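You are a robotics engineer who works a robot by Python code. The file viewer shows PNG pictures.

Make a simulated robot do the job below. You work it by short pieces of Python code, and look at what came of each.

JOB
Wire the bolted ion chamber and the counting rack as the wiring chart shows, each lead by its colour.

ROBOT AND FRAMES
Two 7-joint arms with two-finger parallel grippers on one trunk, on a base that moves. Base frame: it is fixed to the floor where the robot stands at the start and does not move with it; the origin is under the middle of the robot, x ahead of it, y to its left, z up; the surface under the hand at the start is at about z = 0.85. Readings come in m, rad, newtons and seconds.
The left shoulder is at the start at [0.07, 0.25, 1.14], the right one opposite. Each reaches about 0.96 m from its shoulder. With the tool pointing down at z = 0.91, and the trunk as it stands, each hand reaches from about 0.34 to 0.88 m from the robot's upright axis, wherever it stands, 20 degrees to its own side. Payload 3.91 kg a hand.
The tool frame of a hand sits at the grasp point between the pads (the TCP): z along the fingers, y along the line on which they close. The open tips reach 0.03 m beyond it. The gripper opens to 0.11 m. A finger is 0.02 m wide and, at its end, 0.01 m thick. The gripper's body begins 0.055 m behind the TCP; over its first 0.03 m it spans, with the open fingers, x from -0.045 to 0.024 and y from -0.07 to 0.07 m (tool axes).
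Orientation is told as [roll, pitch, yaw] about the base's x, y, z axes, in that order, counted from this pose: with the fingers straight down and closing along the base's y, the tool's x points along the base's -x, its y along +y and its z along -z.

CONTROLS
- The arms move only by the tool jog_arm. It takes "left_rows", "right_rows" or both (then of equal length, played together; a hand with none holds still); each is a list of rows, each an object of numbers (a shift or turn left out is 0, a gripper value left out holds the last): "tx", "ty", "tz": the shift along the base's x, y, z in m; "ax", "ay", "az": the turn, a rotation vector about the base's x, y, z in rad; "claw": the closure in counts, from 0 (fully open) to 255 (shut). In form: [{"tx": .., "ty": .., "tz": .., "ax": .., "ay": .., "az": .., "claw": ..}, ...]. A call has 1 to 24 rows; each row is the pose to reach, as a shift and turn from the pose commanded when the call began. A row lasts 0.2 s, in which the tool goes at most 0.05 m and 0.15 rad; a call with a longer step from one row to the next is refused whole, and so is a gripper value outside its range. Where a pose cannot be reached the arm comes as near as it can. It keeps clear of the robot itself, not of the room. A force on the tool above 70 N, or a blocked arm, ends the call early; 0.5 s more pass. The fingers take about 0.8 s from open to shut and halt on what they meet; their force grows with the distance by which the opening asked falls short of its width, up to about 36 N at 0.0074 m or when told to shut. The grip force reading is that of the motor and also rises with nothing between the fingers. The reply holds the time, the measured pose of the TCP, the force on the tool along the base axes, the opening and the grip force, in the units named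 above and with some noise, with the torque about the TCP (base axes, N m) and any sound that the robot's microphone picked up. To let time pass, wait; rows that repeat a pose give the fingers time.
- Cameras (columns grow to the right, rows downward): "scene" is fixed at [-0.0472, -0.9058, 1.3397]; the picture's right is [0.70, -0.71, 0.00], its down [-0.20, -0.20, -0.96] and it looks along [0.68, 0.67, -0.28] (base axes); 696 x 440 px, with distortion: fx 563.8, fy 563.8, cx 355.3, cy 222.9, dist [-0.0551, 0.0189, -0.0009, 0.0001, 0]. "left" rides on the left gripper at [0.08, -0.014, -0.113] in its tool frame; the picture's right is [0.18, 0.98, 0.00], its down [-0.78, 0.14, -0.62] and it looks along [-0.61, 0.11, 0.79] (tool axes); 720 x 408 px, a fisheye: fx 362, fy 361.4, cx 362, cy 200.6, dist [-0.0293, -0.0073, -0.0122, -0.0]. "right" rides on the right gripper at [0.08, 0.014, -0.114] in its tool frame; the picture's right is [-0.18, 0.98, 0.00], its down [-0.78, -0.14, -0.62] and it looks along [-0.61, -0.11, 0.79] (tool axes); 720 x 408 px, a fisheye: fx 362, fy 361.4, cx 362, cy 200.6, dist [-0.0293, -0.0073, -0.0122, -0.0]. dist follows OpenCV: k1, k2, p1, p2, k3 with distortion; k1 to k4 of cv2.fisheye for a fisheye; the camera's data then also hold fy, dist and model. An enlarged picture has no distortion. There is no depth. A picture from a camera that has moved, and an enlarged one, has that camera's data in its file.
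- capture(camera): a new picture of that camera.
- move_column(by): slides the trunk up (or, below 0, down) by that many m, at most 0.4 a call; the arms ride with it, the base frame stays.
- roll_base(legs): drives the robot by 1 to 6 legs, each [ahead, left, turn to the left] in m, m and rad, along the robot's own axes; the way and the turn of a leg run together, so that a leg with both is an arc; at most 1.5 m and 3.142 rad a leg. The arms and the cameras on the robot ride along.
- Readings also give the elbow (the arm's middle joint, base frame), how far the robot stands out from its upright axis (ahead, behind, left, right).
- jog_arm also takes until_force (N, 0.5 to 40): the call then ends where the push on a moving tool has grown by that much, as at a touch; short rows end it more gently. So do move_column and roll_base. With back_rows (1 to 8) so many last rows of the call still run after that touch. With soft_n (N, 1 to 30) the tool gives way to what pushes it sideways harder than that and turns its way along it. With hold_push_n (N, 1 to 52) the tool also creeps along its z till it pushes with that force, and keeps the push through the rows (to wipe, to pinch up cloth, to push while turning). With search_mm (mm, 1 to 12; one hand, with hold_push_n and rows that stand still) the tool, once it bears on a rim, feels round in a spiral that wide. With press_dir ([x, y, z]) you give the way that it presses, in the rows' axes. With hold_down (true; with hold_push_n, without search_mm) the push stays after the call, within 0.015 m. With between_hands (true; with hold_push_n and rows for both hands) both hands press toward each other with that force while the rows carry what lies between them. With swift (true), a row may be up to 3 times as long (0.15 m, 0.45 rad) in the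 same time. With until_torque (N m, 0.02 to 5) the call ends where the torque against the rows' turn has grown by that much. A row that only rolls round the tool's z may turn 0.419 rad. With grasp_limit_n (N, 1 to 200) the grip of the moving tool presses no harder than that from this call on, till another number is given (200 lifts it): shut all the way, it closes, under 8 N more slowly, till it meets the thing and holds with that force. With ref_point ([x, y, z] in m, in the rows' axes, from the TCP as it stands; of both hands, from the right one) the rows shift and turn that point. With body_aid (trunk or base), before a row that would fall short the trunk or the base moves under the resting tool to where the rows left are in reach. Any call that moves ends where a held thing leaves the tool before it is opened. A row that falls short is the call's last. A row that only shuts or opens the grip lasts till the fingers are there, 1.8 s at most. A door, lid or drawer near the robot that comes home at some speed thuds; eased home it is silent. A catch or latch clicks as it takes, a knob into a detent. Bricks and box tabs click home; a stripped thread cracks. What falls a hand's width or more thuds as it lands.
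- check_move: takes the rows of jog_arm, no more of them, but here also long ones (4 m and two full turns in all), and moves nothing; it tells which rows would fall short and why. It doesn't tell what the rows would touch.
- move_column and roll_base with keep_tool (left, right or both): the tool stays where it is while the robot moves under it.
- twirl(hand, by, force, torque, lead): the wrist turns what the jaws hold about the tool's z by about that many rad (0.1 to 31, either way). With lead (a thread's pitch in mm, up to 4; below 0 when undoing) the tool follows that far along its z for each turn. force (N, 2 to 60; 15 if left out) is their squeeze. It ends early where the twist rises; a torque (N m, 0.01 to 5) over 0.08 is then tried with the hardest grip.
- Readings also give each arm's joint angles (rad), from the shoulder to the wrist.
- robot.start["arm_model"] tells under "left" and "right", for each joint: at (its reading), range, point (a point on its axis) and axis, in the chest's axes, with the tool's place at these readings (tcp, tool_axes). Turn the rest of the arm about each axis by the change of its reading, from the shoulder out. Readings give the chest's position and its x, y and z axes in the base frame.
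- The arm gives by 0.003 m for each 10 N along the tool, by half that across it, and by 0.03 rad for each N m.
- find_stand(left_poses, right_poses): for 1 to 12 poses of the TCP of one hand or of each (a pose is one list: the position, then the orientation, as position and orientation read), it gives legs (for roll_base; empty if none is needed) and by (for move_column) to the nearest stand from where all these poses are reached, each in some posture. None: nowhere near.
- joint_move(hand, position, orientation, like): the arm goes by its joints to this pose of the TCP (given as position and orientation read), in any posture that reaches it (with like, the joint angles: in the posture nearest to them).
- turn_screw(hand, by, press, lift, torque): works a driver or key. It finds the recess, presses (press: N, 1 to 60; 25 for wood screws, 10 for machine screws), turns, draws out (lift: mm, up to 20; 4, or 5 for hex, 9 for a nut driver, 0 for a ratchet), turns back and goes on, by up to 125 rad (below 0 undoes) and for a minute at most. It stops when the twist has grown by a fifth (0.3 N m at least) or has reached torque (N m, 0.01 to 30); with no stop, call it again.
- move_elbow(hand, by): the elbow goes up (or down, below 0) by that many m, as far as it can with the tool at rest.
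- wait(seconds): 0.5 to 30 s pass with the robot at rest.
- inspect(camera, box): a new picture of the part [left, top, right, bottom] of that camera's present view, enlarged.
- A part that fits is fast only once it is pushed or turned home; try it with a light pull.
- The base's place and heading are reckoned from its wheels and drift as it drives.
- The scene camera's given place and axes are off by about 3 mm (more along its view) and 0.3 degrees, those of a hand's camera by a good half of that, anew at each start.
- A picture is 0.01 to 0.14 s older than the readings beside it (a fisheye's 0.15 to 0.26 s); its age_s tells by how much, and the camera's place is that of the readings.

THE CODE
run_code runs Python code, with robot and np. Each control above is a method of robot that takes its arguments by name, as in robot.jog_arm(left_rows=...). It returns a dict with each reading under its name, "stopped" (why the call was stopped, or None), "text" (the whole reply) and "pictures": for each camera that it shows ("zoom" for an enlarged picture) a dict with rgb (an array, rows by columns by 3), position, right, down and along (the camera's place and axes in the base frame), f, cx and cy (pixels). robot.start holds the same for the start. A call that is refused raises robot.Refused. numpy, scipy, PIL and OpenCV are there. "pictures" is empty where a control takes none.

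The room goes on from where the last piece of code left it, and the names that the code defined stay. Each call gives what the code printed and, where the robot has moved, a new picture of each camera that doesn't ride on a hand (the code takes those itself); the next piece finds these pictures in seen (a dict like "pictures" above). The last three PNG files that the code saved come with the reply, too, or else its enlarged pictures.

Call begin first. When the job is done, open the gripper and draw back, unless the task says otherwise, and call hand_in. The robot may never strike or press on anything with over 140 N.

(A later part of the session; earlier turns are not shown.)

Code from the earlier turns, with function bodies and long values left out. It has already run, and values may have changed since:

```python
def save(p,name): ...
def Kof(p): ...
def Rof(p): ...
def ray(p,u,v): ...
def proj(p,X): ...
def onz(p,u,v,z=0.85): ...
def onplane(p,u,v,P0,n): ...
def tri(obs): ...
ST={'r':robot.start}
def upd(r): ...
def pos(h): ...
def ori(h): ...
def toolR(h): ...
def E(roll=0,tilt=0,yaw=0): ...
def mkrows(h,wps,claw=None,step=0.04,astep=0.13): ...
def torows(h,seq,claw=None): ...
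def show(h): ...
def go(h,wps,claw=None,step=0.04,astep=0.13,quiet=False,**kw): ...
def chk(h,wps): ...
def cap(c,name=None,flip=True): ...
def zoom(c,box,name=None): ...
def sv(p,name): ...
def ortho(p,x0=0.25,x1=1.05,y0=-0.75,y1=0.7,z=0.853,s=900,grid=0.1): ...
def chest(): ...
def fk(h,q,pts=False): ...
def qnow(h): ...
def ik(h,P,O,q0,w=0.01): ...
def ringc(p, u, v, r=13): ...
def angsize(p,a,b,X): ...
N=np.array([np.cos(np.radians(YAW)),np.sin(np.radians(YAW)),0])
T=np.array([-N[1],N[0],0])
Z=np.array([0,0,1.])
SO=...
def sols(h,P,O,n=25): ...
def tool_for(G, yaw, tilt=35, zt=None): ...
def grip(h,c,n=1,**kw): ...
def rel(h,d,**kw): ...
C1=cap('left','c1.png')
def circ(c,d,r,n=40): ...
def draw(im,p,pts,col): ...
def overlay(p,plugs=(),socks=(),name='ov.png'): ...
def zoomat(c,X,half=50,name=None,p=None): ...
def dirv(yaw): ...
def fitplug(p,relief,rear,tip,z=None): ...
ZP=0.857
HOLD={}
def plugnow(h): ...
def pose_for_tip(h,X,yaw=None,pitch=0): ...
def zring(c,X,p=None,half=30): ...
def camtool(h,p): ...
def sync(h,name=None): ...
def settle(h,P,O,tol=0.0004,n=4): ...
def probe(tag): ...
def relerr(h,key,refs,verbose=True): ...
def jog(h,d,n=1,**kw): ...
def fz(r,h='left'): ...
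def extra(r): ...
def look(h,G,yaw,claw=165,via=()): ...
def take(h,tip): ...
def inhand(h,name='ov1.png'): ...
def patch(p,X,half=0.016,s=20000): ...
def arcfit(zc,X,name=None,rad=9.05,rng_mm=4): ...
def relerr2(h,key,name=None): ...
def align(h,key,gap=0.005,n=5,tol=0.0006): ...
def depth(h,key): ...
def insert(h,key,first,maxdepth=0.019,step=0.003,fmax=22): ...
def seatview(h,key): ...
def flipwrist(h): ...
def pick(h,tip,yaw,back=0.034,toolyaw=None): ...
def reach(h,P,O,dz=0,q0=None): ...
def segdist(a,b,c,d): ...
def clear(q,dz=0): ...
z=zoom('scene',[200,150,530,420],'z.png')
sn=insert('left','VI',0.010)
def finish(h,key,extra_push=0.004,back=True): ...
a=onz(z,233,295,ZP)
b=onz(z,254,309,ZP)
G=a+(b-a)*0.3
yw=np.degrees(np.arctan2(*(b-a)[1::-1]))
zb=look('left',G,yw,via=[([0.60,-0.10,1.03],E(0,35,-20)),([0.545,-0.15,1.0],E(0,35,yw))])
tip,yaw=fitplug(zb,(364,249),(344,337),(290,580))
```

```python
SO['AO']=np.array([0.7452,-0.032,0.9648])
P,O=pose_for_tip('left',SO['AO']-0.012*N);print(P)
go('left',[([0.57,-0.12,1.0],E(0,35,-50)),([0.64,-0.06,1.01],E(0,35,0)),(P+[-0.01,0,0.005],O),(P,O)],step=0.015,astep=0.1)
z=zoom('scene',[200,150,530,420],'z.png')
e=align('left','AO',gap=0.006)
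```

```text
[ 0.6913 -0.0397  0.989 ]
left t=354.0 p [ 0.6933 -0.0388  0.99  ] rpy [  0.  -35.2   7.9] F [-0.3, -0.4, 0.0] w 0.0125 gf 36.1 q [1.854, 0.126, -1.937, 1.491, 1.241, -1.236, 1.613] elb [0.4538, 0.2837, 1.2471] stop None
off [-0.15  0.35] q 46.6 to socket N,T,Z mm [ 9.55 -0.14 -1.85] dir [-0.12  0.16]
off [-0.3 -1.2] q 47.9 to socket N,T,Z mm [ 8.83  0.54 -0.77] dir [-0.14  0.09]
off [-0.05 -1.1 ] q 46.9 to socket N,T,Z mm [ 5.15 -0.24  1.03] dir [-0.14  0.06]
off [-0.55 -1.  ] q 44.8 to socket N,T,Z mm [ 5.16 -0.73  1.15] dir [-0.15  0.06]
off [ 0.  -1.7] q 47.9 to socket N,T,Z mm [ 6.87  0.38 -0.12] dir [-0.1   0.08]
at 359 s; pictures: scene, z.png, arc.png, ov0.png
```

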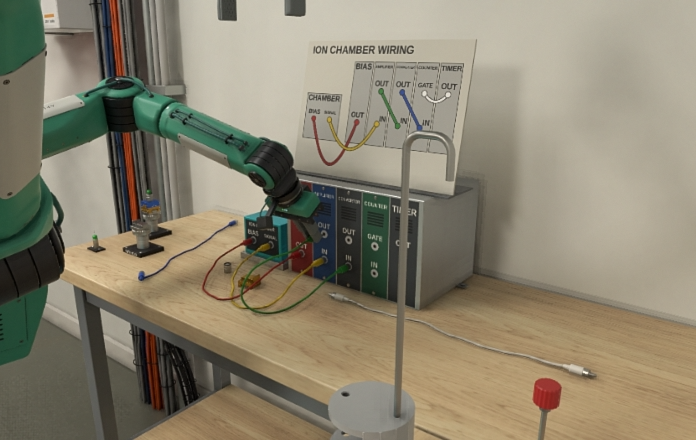

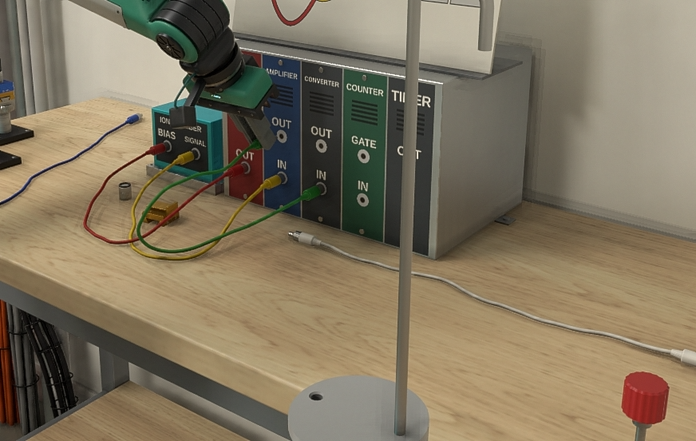

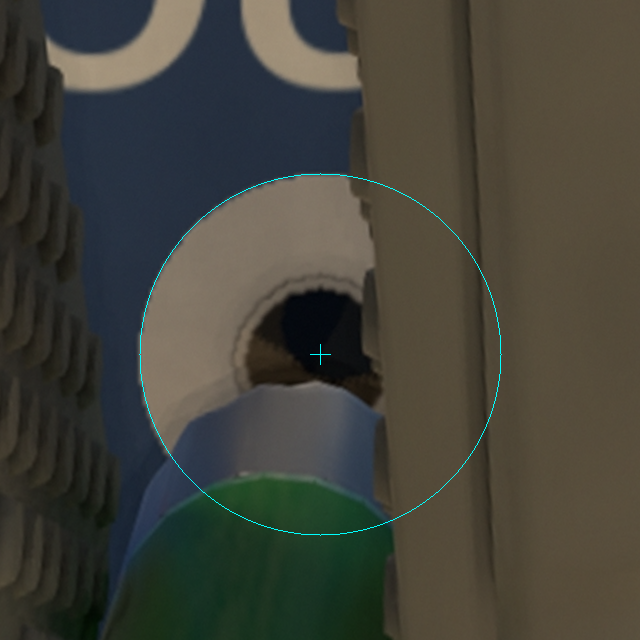

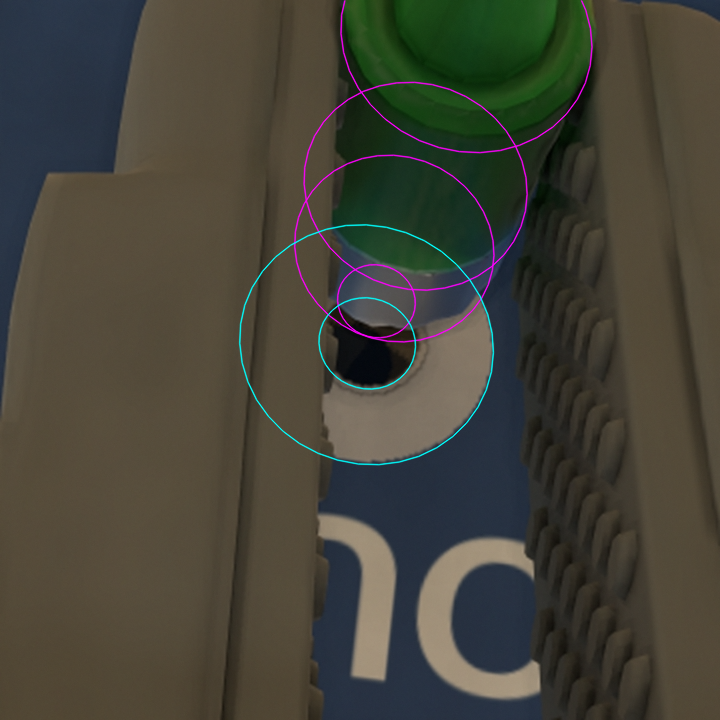

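```python
jog('left',0.0007*Z+0.0003*T,1)
sn=insert('left','AO',0.010,maxdepth=0.015);print(sn)
if sn: finish('left','AO',extra_push=0.004)
else: seatview('left','AO')
```

```text
first [-3.8  1.1 -1. ] [] depth 2.6
0 [-5.3  2.9 -0.4] [] depth 5.2
1 [-10.7   3.8  -0.8] [] depth 7.0
2 [-8.6  5.   0. ] ['heard: snap'] depth 11.4
True
home [-15.3   5.8   0.9] [] depth 12.0
pull 3 [2.8 0.7 0.7] depth 12.0
[2.1 2.4 1.9] []
left t=369.8 p [ 0.7153 -0.0366  0.988 ] rpy [  0.3 -35.1   7.9] F [-0.4, -0.4, -0.1] w 0.0324 gf 0.1 q [1.84, 0.112, -1.943, 1.415, 1.255, -1.215, 1.557] elb [0.4568, 0.2733, 1.243] stop None
left t=372.0 p [ 0.6641 -0.0444  1.053 ] rpy [  0.3 -35.1   7.9] F [-0.3, 0.4, 0.5] w 0.0324 gf 0.0 q [1.953, 0.141, -1.876, 1.559, 1.326, -1.323, 1.609] elb [0.4412, 0.2863, 1.2867] stop None
at 372 s; pictures: scene, full.png, zc.png, zs.png
```

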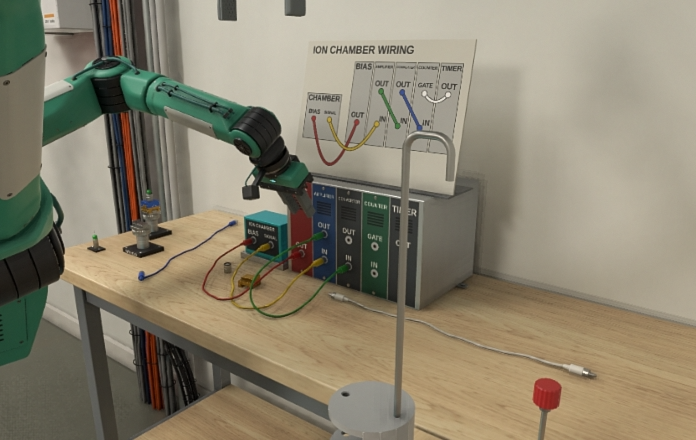

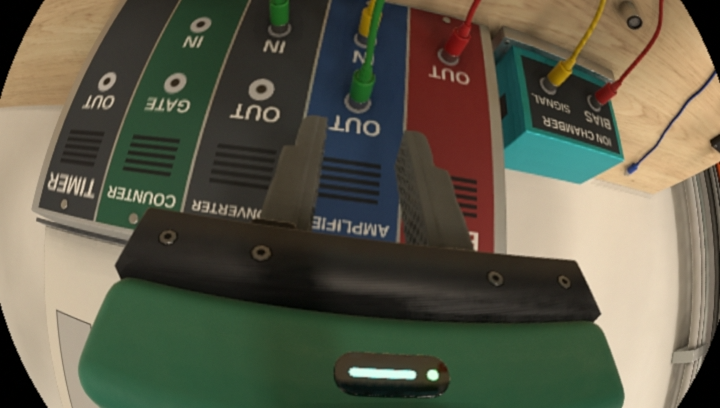

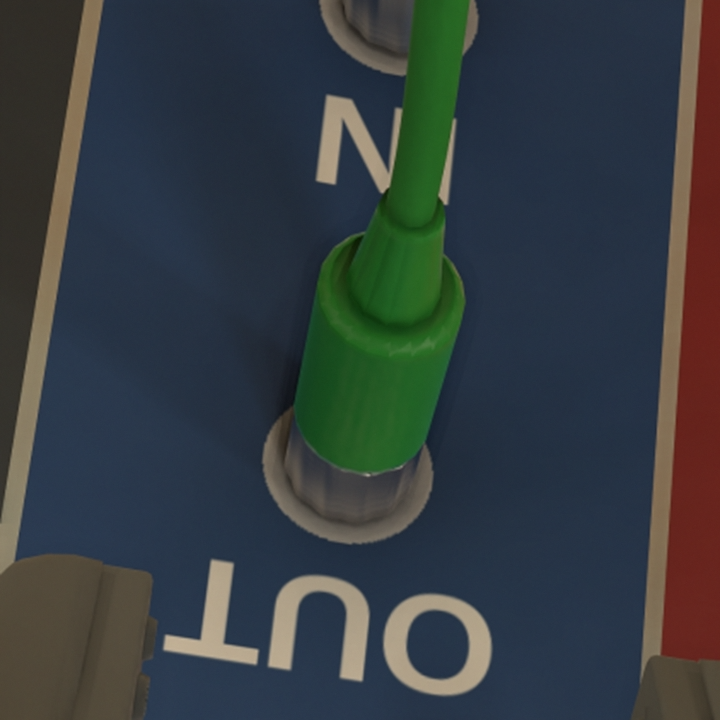

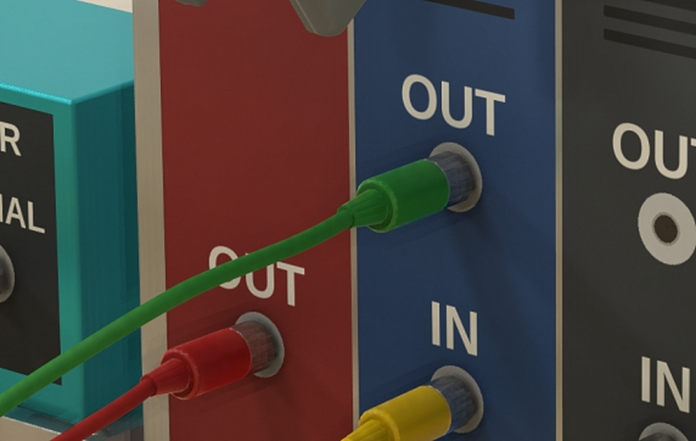

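```python
a=onz(C1,370,42,ZP);b=onz(C1,360,86,ZP);G=a+(b-a)*0.35;yw=np.degrees(np.arctan2(*(b-a)[1::-1]));print(G,yw)
zb=look('left',G,yw,via=[([0.62,0.0,1.12],None),([0.64,0.3,1.13],E(0,35,20)),([0.78,0.43,1.05],E(0,35,yw))])
```

```text
[0.8435 0.4871 0.857 ] 26.01746806634141
left t=377.1 p [0.8156 0.4765 0.9436] rpy [  0.1 -35.   25.8] F [-0.4, -0.2, 0.5] w 0.0385 gf 0.1 q [1.724, 0.782, -1.993, 1.138, 1.293, -0.929, 0.983] elb [0.3647, 0.5211, 1.1843] stop None
at 378 s; pictures: scene, full.png, z.png
```

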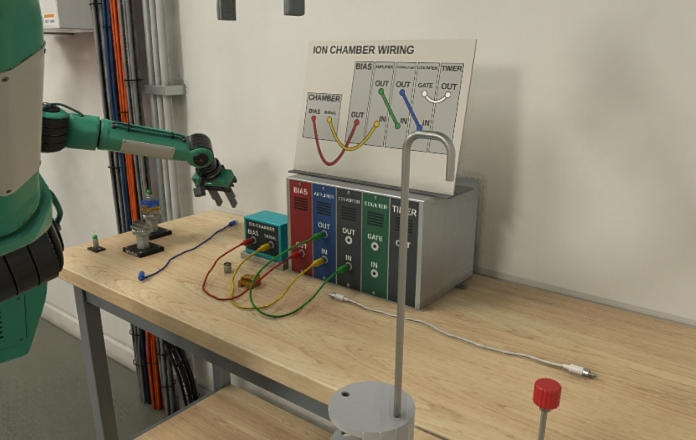

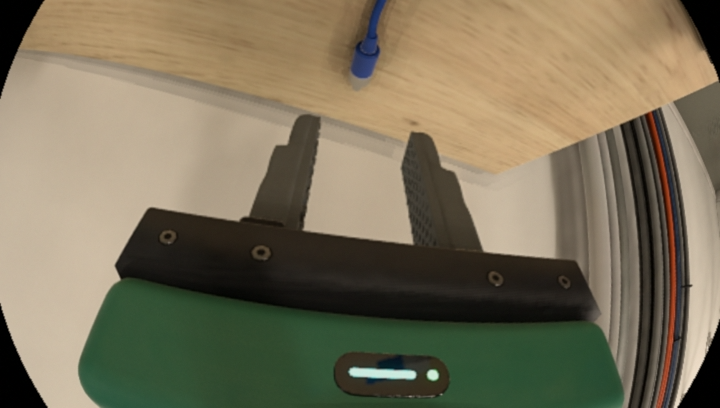

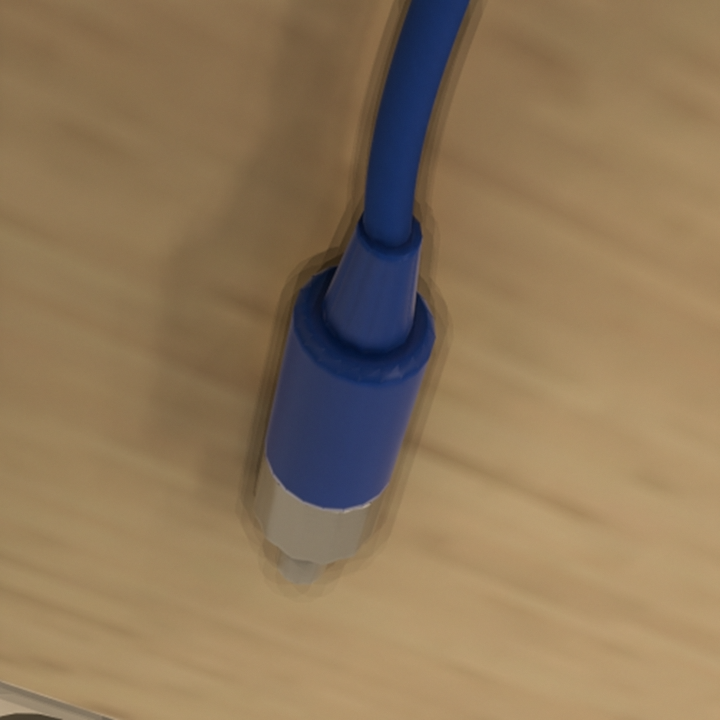

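```python
tip,yaw=fitplug(zb,(390,233),(364,323),(301,568))
pick('left',tip,yaw,back=0.034)
take('left',tip)
rel('left',[-0.025,-0.012,0.06],step=0.015)
zc=inhand('left')
assert 0.011<ST['r']['left_width']<0.014
go('left',[([0.76,0.43,1.08],None),([0.67,0.37,1.22],None)],step=0.015)
r=upd(robot.move_column(by=0.22,keep_tool='left'));show('left');print(extra(r),r['chest position'])
go('left',[([0.57,0.315,1.30],None),([0.52,0.29,1.34],None)],step=0.012)
go('left',[([0.515,0.285,1.39],None),([0.515,0.28,1.47],None)],step=0.007)
upd(robot.wait(seconds=1))
z=zoom('scene',[60,130,300,320],'z1.png')
```

```text
lens 0.04027846200569752 0.011614539397381876 yaw 24.45227294829419 tip [0.8734 0.4997 0.857 ]
err [0.39   0.5491 0.6897] [-1.1918  0.0382  0.6165]
left t=381.9 p [0.8328 0.4819 0.8814] rpy [ -0.1 -35.   24.6] F [-1.3, 0.1, 0.4] w 0.0122 gf 35.9 q [1.616, 0.723, -2.002, 1.012, 1.309, -0.817, 0.942] elb [0.3827, 0.5, 1.1479] stop None
hold (array([-0.0229,  0.    ,  0.0458]), array([-0.819 , -0.    ,  0.5738]))
left t=383.3 p [0.8062 0.4685 0.9425] rpy [ -0.1 -35.   24.6] F [-0.3, 0.0, 0.2] w 0.0122 gf 35.9 q [1.728, 0.803, -1.991, 1.194, 1.267, -0.929, 1.004] elb [0.3554, 0.5267, 1.1859] stop None
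left t=388.9 p [0.6693 0.3693 1.2164] rpy [ -0.1 -35.   24.6] F [1.4, -0.4, 0.6] w 0.0122 gf 35.8 q [2.238, 0.895, -1.897, 1.653, 1.435, -1.484, 1.131] elb [0.2796, 0.5484, 1.3009] stop None
left t=392.7 p [0.6683 0.3691 1.2158] rpy [ -0.1 -35.   24.6] F [-0.8, -0.1, -0.1] w 0.0122 gf 36.2 q [1.96, 0.965, -2.056, 1.831, 1.126, -1.203, 1.407] elb [0.2963, 0.57, 1.4479] stop None
[] [0.0045, 0.0005, 1.363]
left t=396.8 p [0.5201 0.2892 1.3407] rpy [ -0.1 -35.   24.6] F [0.0, 0.0, -0.1] w 0.0122 gf 36.1 q [2.239, 1.004, -1.92, 2.241, 1.37, -1.559, 1.613] elb [0.2552, 0.5776, 1.4994] stop None
left t=401.5 p [0.5143 0.279  1.4684] rpy [ -0.1 -35.   24.6] F [-0.9, -0.6, -1.0] w 0.0122 gf 35.7 q [2.409, 0.922, -1.792, 2.059, 1.604, -1.707, 1.47] elb [0.2473, 0.5573, 1.5508] stop None
at 404 s; pictures: scene, ov0.png, ov1.png, z1.png
```

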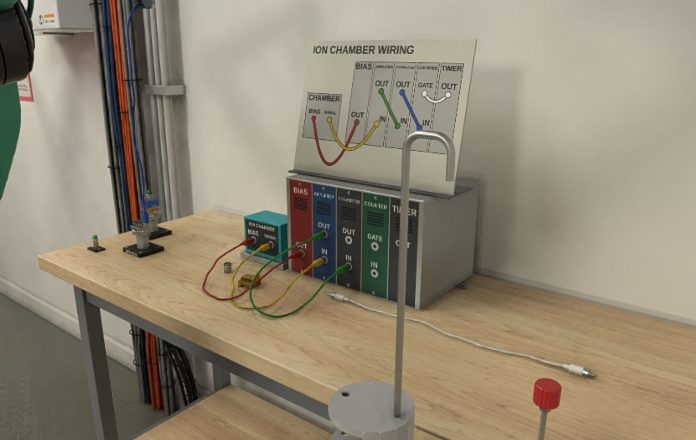

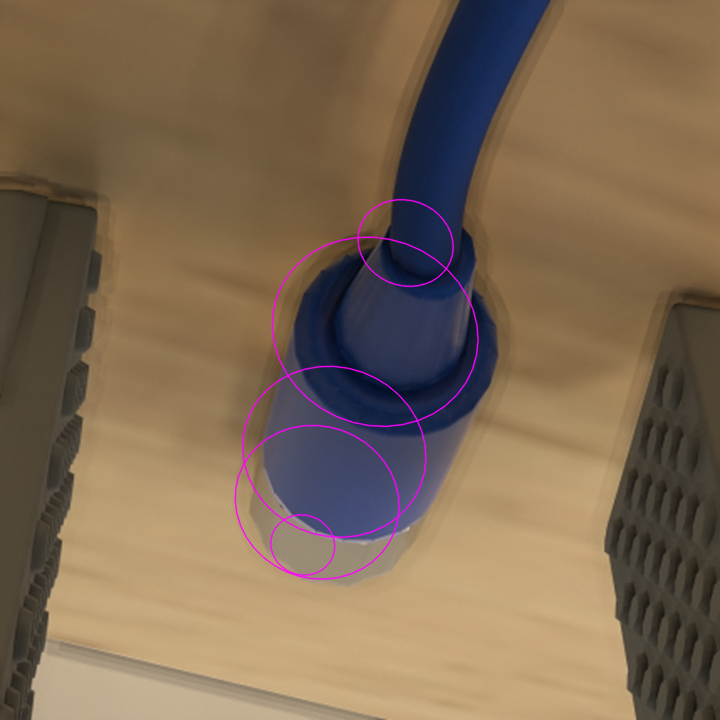

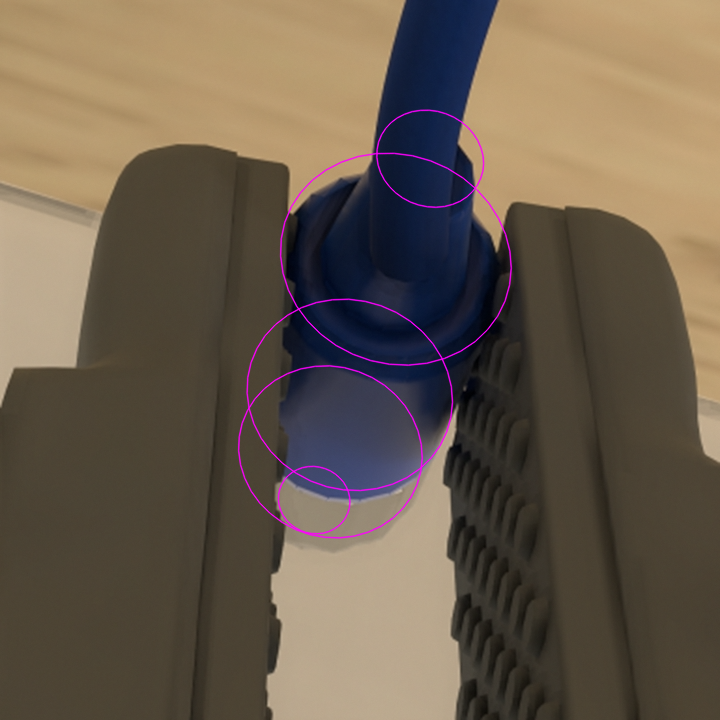

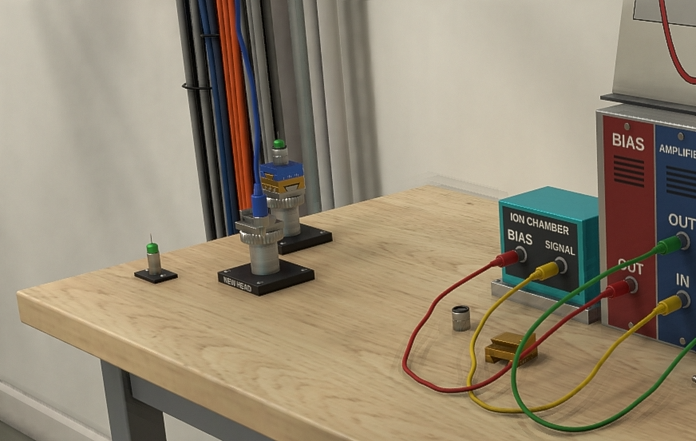

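```python
wp=[([0.52,0.0,1.47],E(0,35,-10)),([0.54,-0.2,1.46],E(0,35,-45)),([0.575,-0.345,1.42],E(0,35,-60))]
chk('left',wp+[([0.575,-0.345,1.35],None)])
go('left',wp,step=0.012,astep=0.06)
upd(robot.wait(seconds=2))
go('left',[([0.575,-0.345,1.37],None)],step=0.01)
upd(robot.wait(seconds=1))
z=zoom('scene',[230,200,530,420],'z0.png')
go('left',[([0.58,-0.335,1.35],None),([0.585,-0.26,1.335],None),([0.59,-0.19,1.30],E(0,35,-40)),([0.60,-0.14,1.24],E(0,35,-20))],step=0.012,astep=0.06)
z=zoom('scene',[200,150,530,420],'z1.png')
```

```text
every row is in reach
left t=418.8 p [ 0.5742 -0.3441  1.4203] rpy [  0.  -34.7 -60. ] F [0.0, -0.2, -0.6] w 0.0122 gf 35.7 q [1.962, -0.33, -1.475, 0.96, 1.716, -1.166, 0.311] elb [0.4145, 0.1013, 1.5048] stop None
left t=422.6 p [ 0.5764 -0.3447  1.3701] rpy [ -0.1 -34.9 -59.9] F [-0.2, -0.1, 0.2] w 0.0122 gf 36.0 q [1.901, -0.311, -1.538, 1.037, 1.669, -1.091, 0.363] elb [0.4218, 0.1083, 1.485] stop None
left t=429.1 p [ 0.598  -0.1392  1.242 ] rpy [  0.  -34.9 -20.1] F [1.0, 0.1, 0.0] w 0.0122 gf 35.8 q [1.911, 0.063, -1.85, 1.662, 1.271, -1.11, 1.388] elb [0.4491, 0.2529, 1.4879] stop None
at 430 s; pictures: scene, z0.png, z1.png
```

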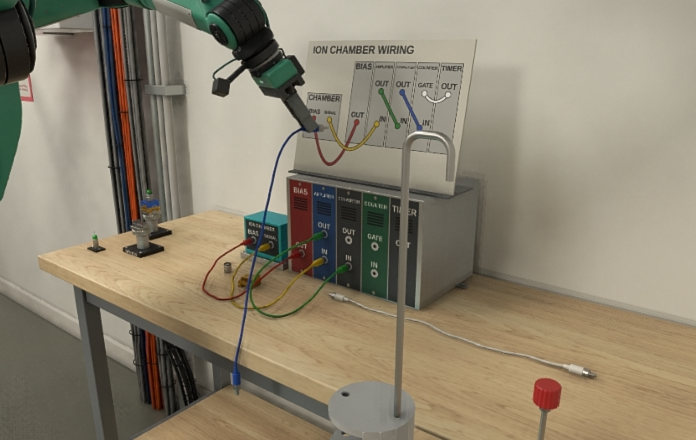

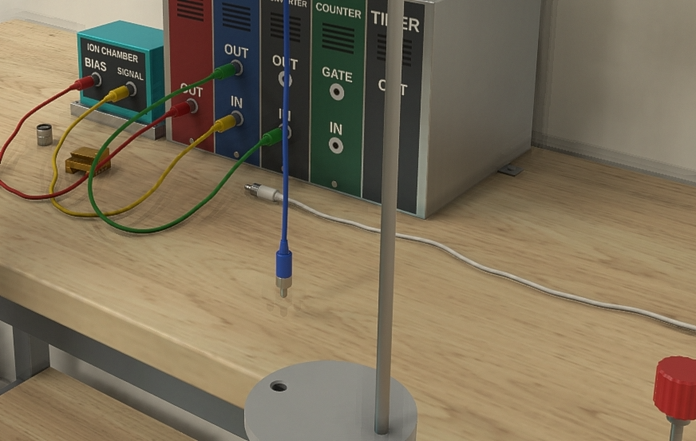

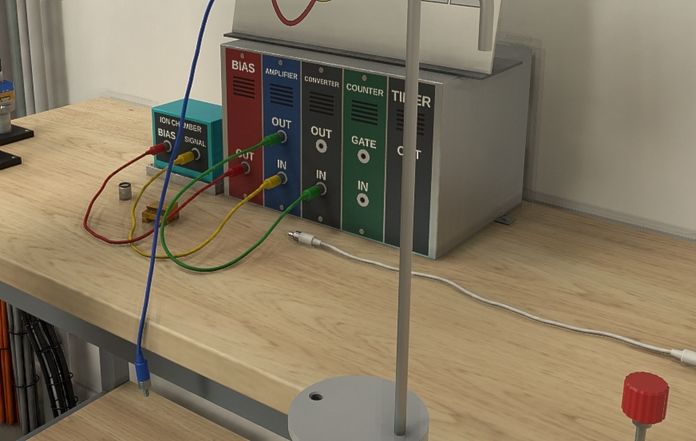

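```python
go('left',[([0.53,-0.17,1.30],None),([0.52,-0.18,1.40],None)],step=0.008)
upd(robot.wait(seconds=2))
z=zoom('scene',[200,150,530,420],'z0.png');pr=cap('right','full.png')
for P,O in [([0.66,-0.33,1.36],E(0,35,-60)),([0.65,-0.32,1.36],E(0,35,-80)),([0.66,-0.30,1.36],E(0,35,-60))]: reach('left',P,O)
```

```text
left t=439.1 p [ 0.5202 -0.178   1.4008] rpy [ -0.1 -34.9 -20.1] F [1.3, 0.1, 0.1] w 0.0122 gf 36.1 q [2.133, 0.003, -1.62, 1.644, 1.531, -1.323, 1.354] elb [0.4088, 0.2307, 1.5742] stop None
left [0.66, -0.33, 1.36] [  0. -35. -60.] [ 1.84 -0.35 -1.57  0.75  1.76 -1.07  0.08] 0.028 [0.4249 0.0921 1.4632]
left [0.65, -0.32, 1.36] [  0. -35. -80.] [ 1.81 -0.35 -1.52  0.67  1.96 -1.15 -0.39] 0.005 [0.4274 0.0921 1.4541]
left [0.66, -0.3, 1.36] [  0. -35. -60.] [ 1.8  -0.28 -1.48  0.85  1.66 -1.13  0.11] 0.0 [0.4383 0.1191 1.4528]
at 443 s; pictures: scene, z0.png, full.png
```

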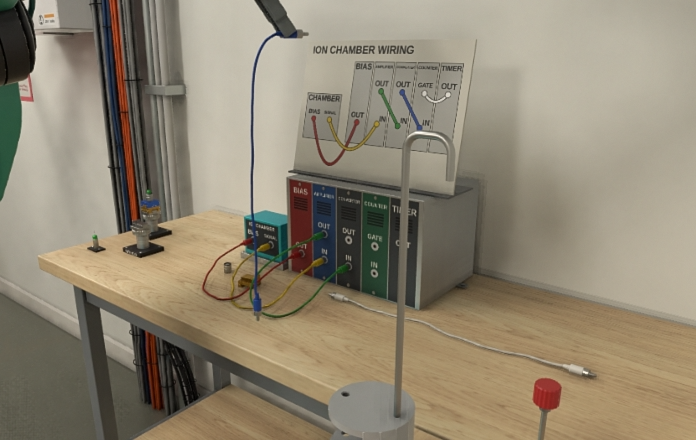

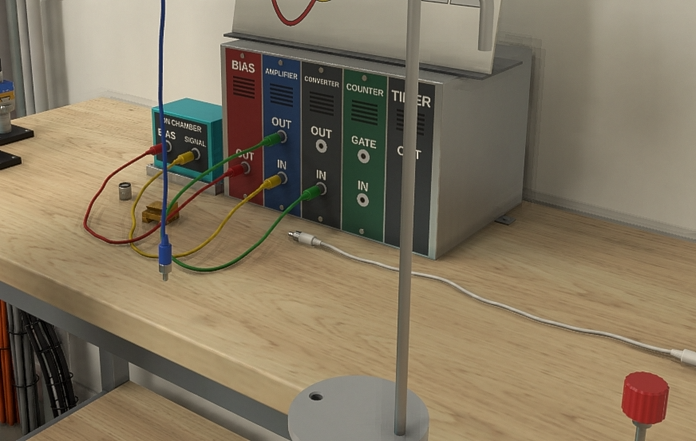

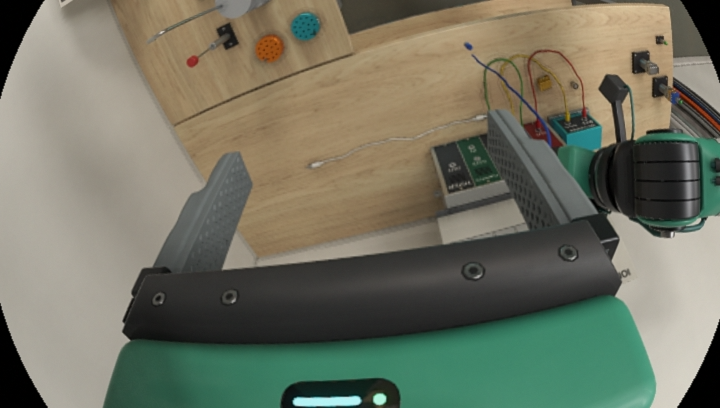

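```python
go('left',[([0.64,-0.32,1.385],E(0,35,-55))],step=0.008,astep=0.05)
upd(robot.wait(seconds=3))
go('left',[([0.64,-0.32,1.355],None)],step=0.005)
z0=zoom('scene',[260,230,460,400],'z0.png')
go('left',[([0.64,-0.29,1.34],None),([0.635,-0.26,1.32],None)],step=0.006)
z1=zoom('scene',[260,230,460,400],'z1.png')
go('left',[([0.63,-0.22,1.285],None)],step=0.006)
z2=zoom('scene',[260,230,460,400],'z2.png')
```

```text
left t=451.0 p [ 0.6424 -0.3203  1.3836] rpy [ -0.1 -35.4 -55. ] F [-0.4, -0.2, 0.0] w 0.0122 gf 36.1 q [1.874, -0.318, -1.501, 0.86, 1.651, -1.138, 0.271] elb [0.424, 0.1068, 1.4759] stop None
left t=456.8 p [ 0.6382 -0.3203  1.3565] rpy [ -0.1 -35.4 -55. ] F [-0.2, 0.1, 0.0] w 0.0122 gf 35.9 q [1.848, -0.3, -1.543, 0.916, 1.637, -1.093, 0.309] elb [0.4345, 0.116, 1.4664] stop None
left t=459.9 p [ 0.634  -0.2609  1.3202] rpy [ -0.1 -35.4 -55. ] F [-0.4, 0.0, -0.5] w 0.0122 gf 36.4 q [1.815, -0.115, -1.595, 1.196, 1.578, -1.035, 0.415] elb [0.4556, 0.1856, 1.455] stop None
left t=463.4 p [ 0.6311 -0.2203  1.2839] rpy [ -0.1 -35.4 -55. ] F [0.2, 0.0, 0.2] w 0.0122 gf 35.8 q [1.772, -0.003, -1.627, 1.349, 1.513, -0.995, 0.468] elb [0.4622, 0.2262, 1.438] stop None
at 463 s; pictures: scene, z0.png, z1.png, z2.png
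```

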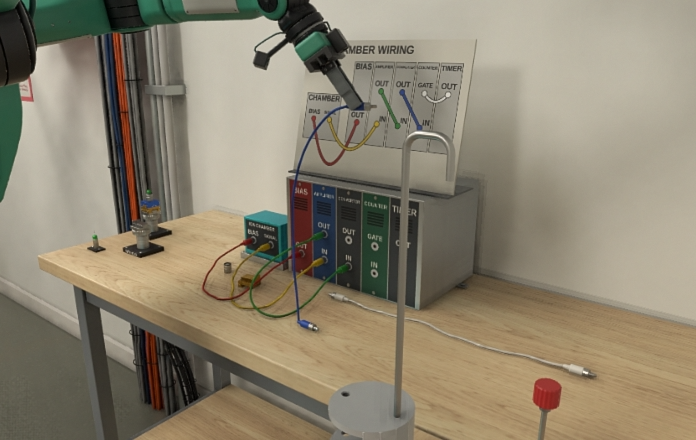

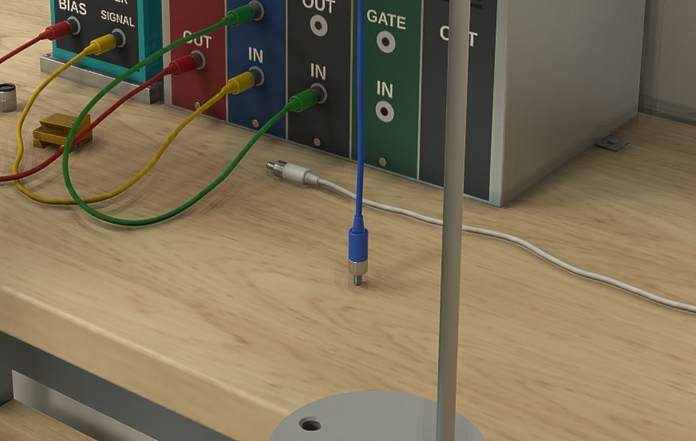

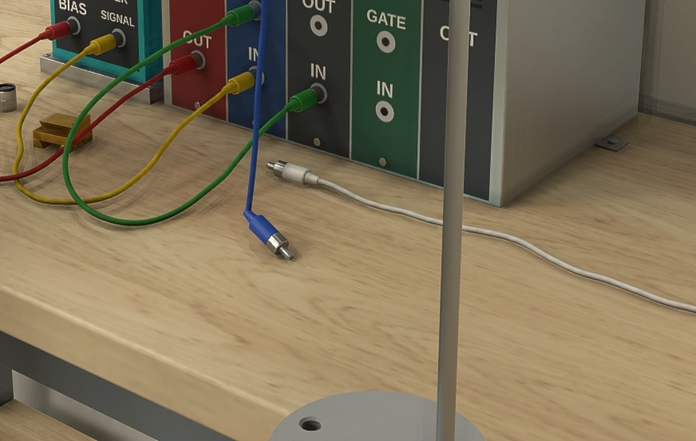

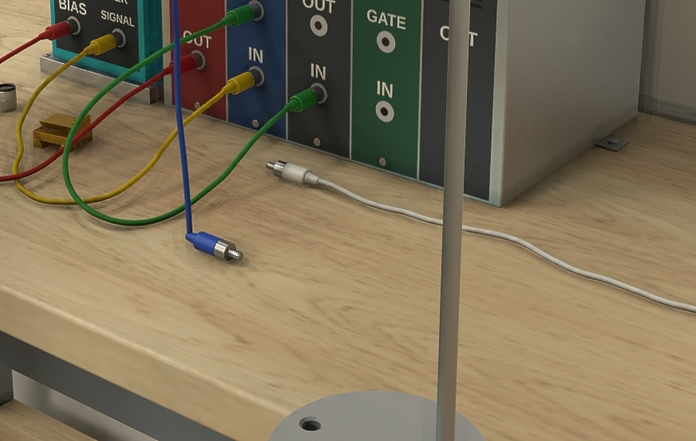

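```python
go('left',[([0.625,-0.17,1.23],E(0,35,-45)),([0.625,-0.13,1.17],E(0,35,-30))],step=0.008,astep=0.04)
z0=zoom('scene',[200,190,460,400],'z0.png')
r=upd(robot.move_column(by=-0.11,keep_tool='left'));show('left')
go('left',[([0.64,-0.14,1.10],E(0,35,-10))],step=0.008,astep=0.04)
z1=zoom('scene',[200,190,460,400],'z1.png')
```

```text
left t=467.9 p [ 0.6232 -0.1293  1.1721] rpy [ -0.1 -34.8 -29.8] F [0.2, 0.0, -1.2] w 0.0122 gf 36.1 q [1.724, 0.127, -1.834, 1.625, 1.136, -1.009, 1.173] elb [0.4631, 0.2831, 1.4193] stop None
left t=470.1 p [ 0.6228 -0.129   1.1725] rpy [ -0.1 -34.8 -29.9] F [0.4, 0.4, 0.5] w 0.0122 gf 35.6 q [1.866, 0.147, -1.721, 1.609, 1.333, -1.108, 1.058] elb [0.4516, 0.2884, 1.3644] stop None
left t=472.6 p [ 0.6421 -0.1402  1.098 ] rpy [  0.2 -35.1 -10.4] F [-1.0, 0.1, -0.1] w 0.0122 gf 36.1 q [1.787, 0.016, -1.82, 1.506, 1.18, -1.211, 1.445] elb [0.4643, 0.2364, 1.3353] stop None
at 473 s; pictures: scene, z0.png, z1.png
```

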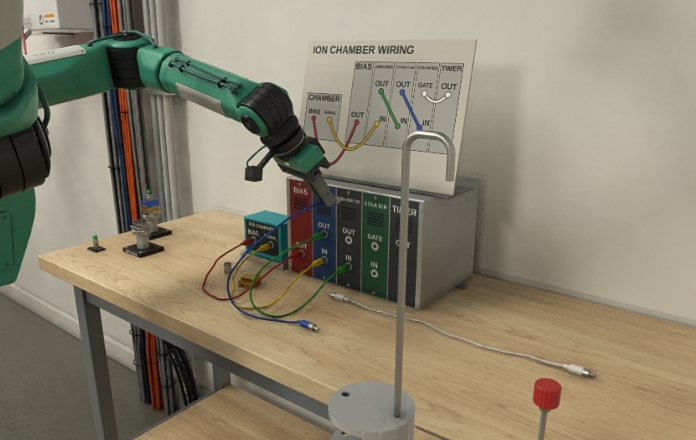

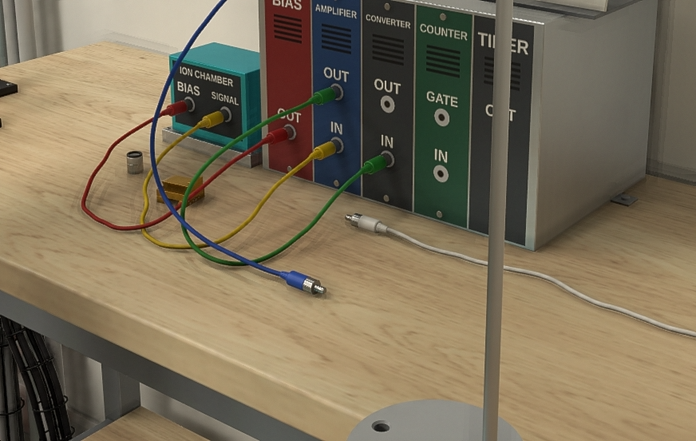

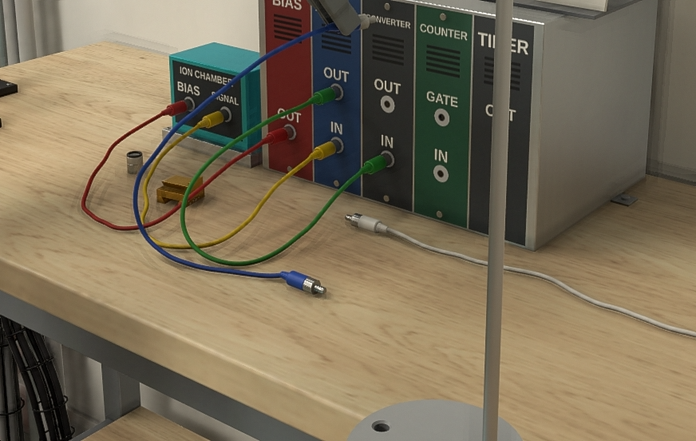

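```python
go('left',[([0.68,-0.175,1.08],E(0,35,8))],step=0.008,astep=0.04)
r=upd(robot.move_column(by=-0.11));show('left');print(r['chest position'])
z0=zoom('scene',[200,190,460,400],'z0.png')
HOLD['left']=(HOLD['left'][0]+0.002*HOLD['left'][1],HOLD['left'][1])
P,O=pose_for_tip('left',SO['NI']-0.013*N);print(P)
go('left',[(P+[-0.01,0,0.02],O),(P,O)],step=0.01,astep=0.1)
e=align('left','NI',gap=0.006)
zs=zoomat('scene',SO['NI']-0.015*N,25,'zs.png')
```

```text
left t=475.2 p [ 0.6788 -0.1759  1.0812] rpy [ -0.3 -35.1   8.3] F [-0.1, -0.4, 0.0] w 0.0122 gf 36.0 q [1.74, -0.185, -1.847, 1.178, 1.216, -1.325, 1.604] elb [0.4544, 0.1554, 1.3101] stop None
left t=477.1 p [ 0.6774 -0.1757  0.9716] rpy [ -0.3 -35.1   8.3] F [0.3, -0.5, 0.5] w 0.0122 gf 35.6 q [1.738, -0.187, -1.848, 1.176, 1.215, -1.321, 1.604] elb [0.4555, 0.1583, 1.2041] stop None
[0.0037, -0.003, 1.1429]
[ 0.7049 -0.1754  0.9292]
left t=478.6 p [ 0.7067 -0.1754  0.9266] rpy [  0.3 -34.7   8. ] F [0.3, -0.4, -0.3] w 0.0122 gf 36.1 q [1.651, -0.22, -1.876, 1.045, 1.178, -1.264, 1.539] elb [0.4557, 0.1447, 1.171] stop None
off [ 0.5 -1.7] q 49.0 to socket N,T,Z mm [11.59  0.46  0.51] dir [ 0.03 -0.41]
off [-0.65  0.25] q 49.3 to socket N,T,Z mm [5.01 0.43 1.64] dir [ 0.02 -0.27]
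off [ 1.05 -0.1 ] q 47.5 to socket N,T,Z mm [ 5.97  0.27 -0.83] dir [ 0.06 -0.26]
off [ 0.9  -1.25] q 45.4 to socket N,T,Z mm [ 7.53 -0.09 -0.68] dir [ 0.08 -0.39]
off [ 0.1  -1.25] q 48.0 to socket N,T,Z mm [ 9.04  1.03 -0.73] dir [ 0.1  -0.34]
off [ 0.75 -0.15] q 44.4 to socket N,T,Z mm [ 4.31 -0.66  1.08] dir [ 0.11 -0.35]
at 485 s; pictures: scene, arc.png, ov0.png, zs.png
```

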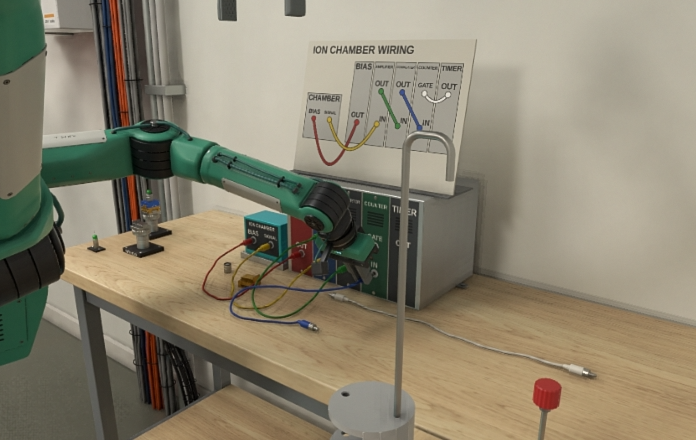

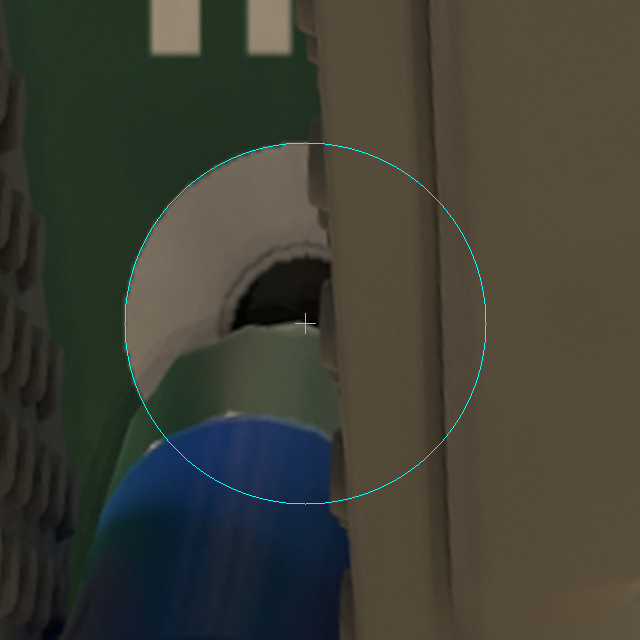

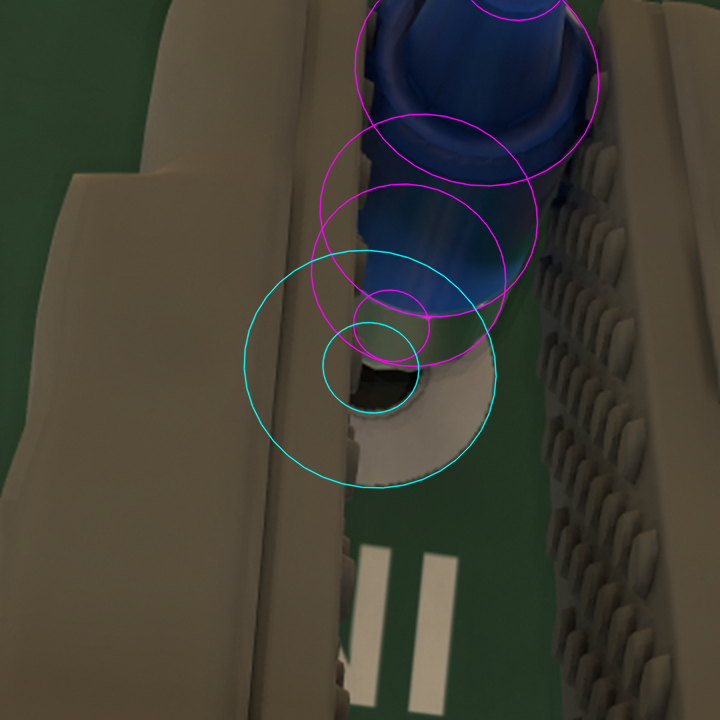

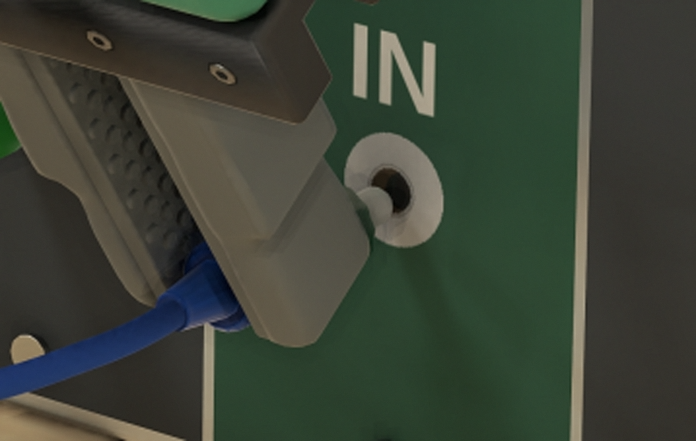

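```python
jog('left',0.0005*Z-0.0004*T,1)
sn=insert('left','NI',0.008,maxdepth=0.017);print(sn)
if sn: finish('left','NI',extra_push=0.004)
else: seatview('left','NI')
```

```text
first [-3.1 -0.1 -0.7] [] depth 1.4
0 [-6.7  2.7 -1.2] [] depth 3.4
1 [-11.6   4.   -1.1] [] depth 5.3
2 [-8.4  2.2 -1.3] ['heard: snap'] depth 8.2
True
home [-4.4  2.3 -0.3] ["stopped in row 3 (left hand): the force on the tool changed by as much as was asked; the commanded pose now lies on the row's line, as far along as the tool got"] depth 9.1
pull 2 [3.7 3.4 0.3] depth 9.8
[-0.5  2.  -2.4] []
left t=495.2 p [ 0.7263 -0.1722  0.9282] rpy [  0.5 -34.9   8.2] F [0.4, -0.4, 0.9] w 0.0324 gf 0.1 q [1.642, -0.239, -1.88, 0.96, 1.192, -1.239, 1.484] elb [0.4566, 0.1383, 1.1627] stop None
left t=497.5 p [ 0.6775 -0.1774  0.993 ] rpy [  0.3 -34.9   8.2] F [0.1, -0.4, 0.1] w 0.0324 gf 0.0 q [1.751, -0.19, -1.813, 1.168, 1.222, -1.363, 1.581] elb [0.4547, 0.1534, 1.2125] stop None
at 497 s; pictures: scene, full.png, zc.png, zs.png
```

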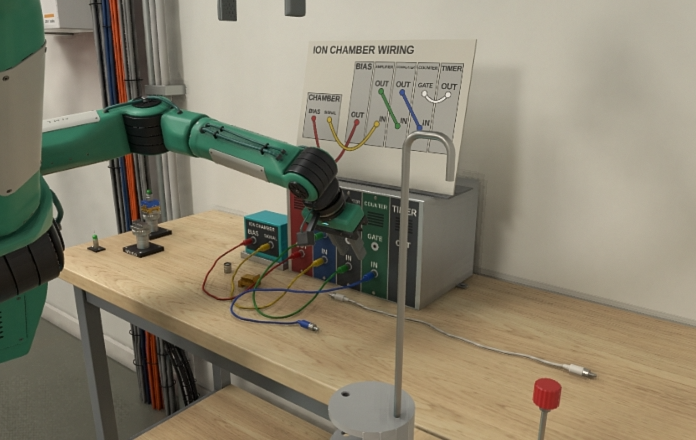

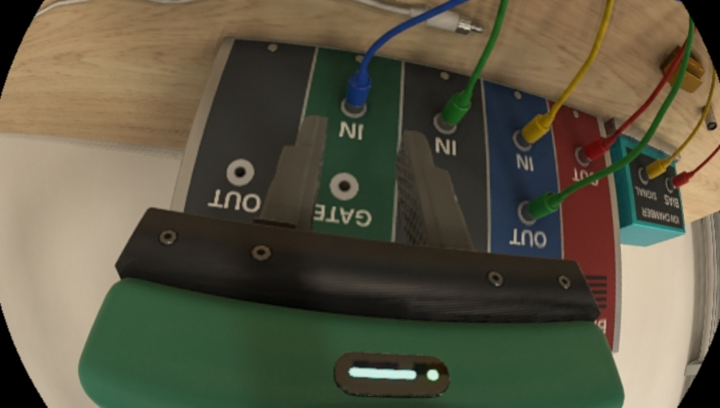

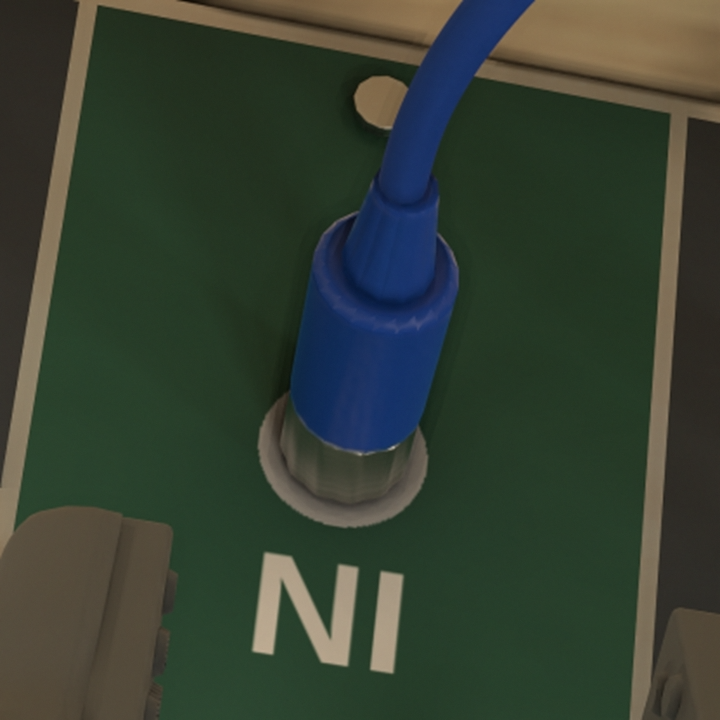

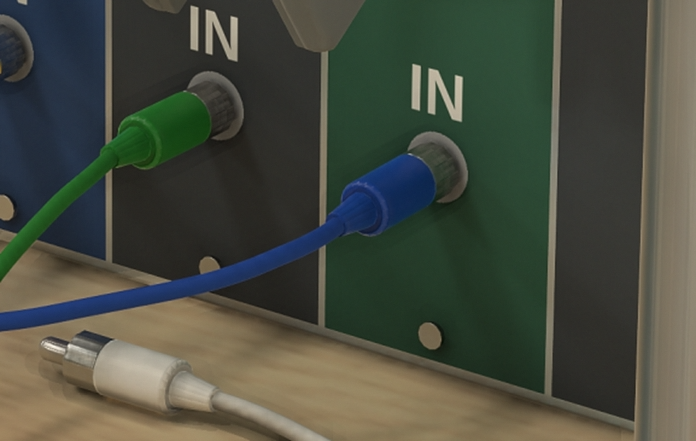

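```python
go('left',[([0.58,-0.12,1.10],E(0,20,-10)),([0.52,-0.10,1.13],E(0,0,0))])
upd(robot.wait(seconds=0.5));pl=sync('left','full.png')
zl=zoom('left',[170,0,570,226],'zl.png')
z1=zoom('scene',[200,200,400,350],'z1.png')
```

```text
left t=499.3 p [ 0.5173 -0.1005  1.1311] rpy [ 0.   0.  -0.1] F [0.4, -0.6, 0.7] w 0.0324 gf 0.0 q [1.88, 0.082, -1.487, 1.497, 1.869, -1.695, 1.447] elb [0.4509, 0.2612, 1.2682] stop None
at 500 s; pictures: scene, full.png, zl.png, z1.png
```

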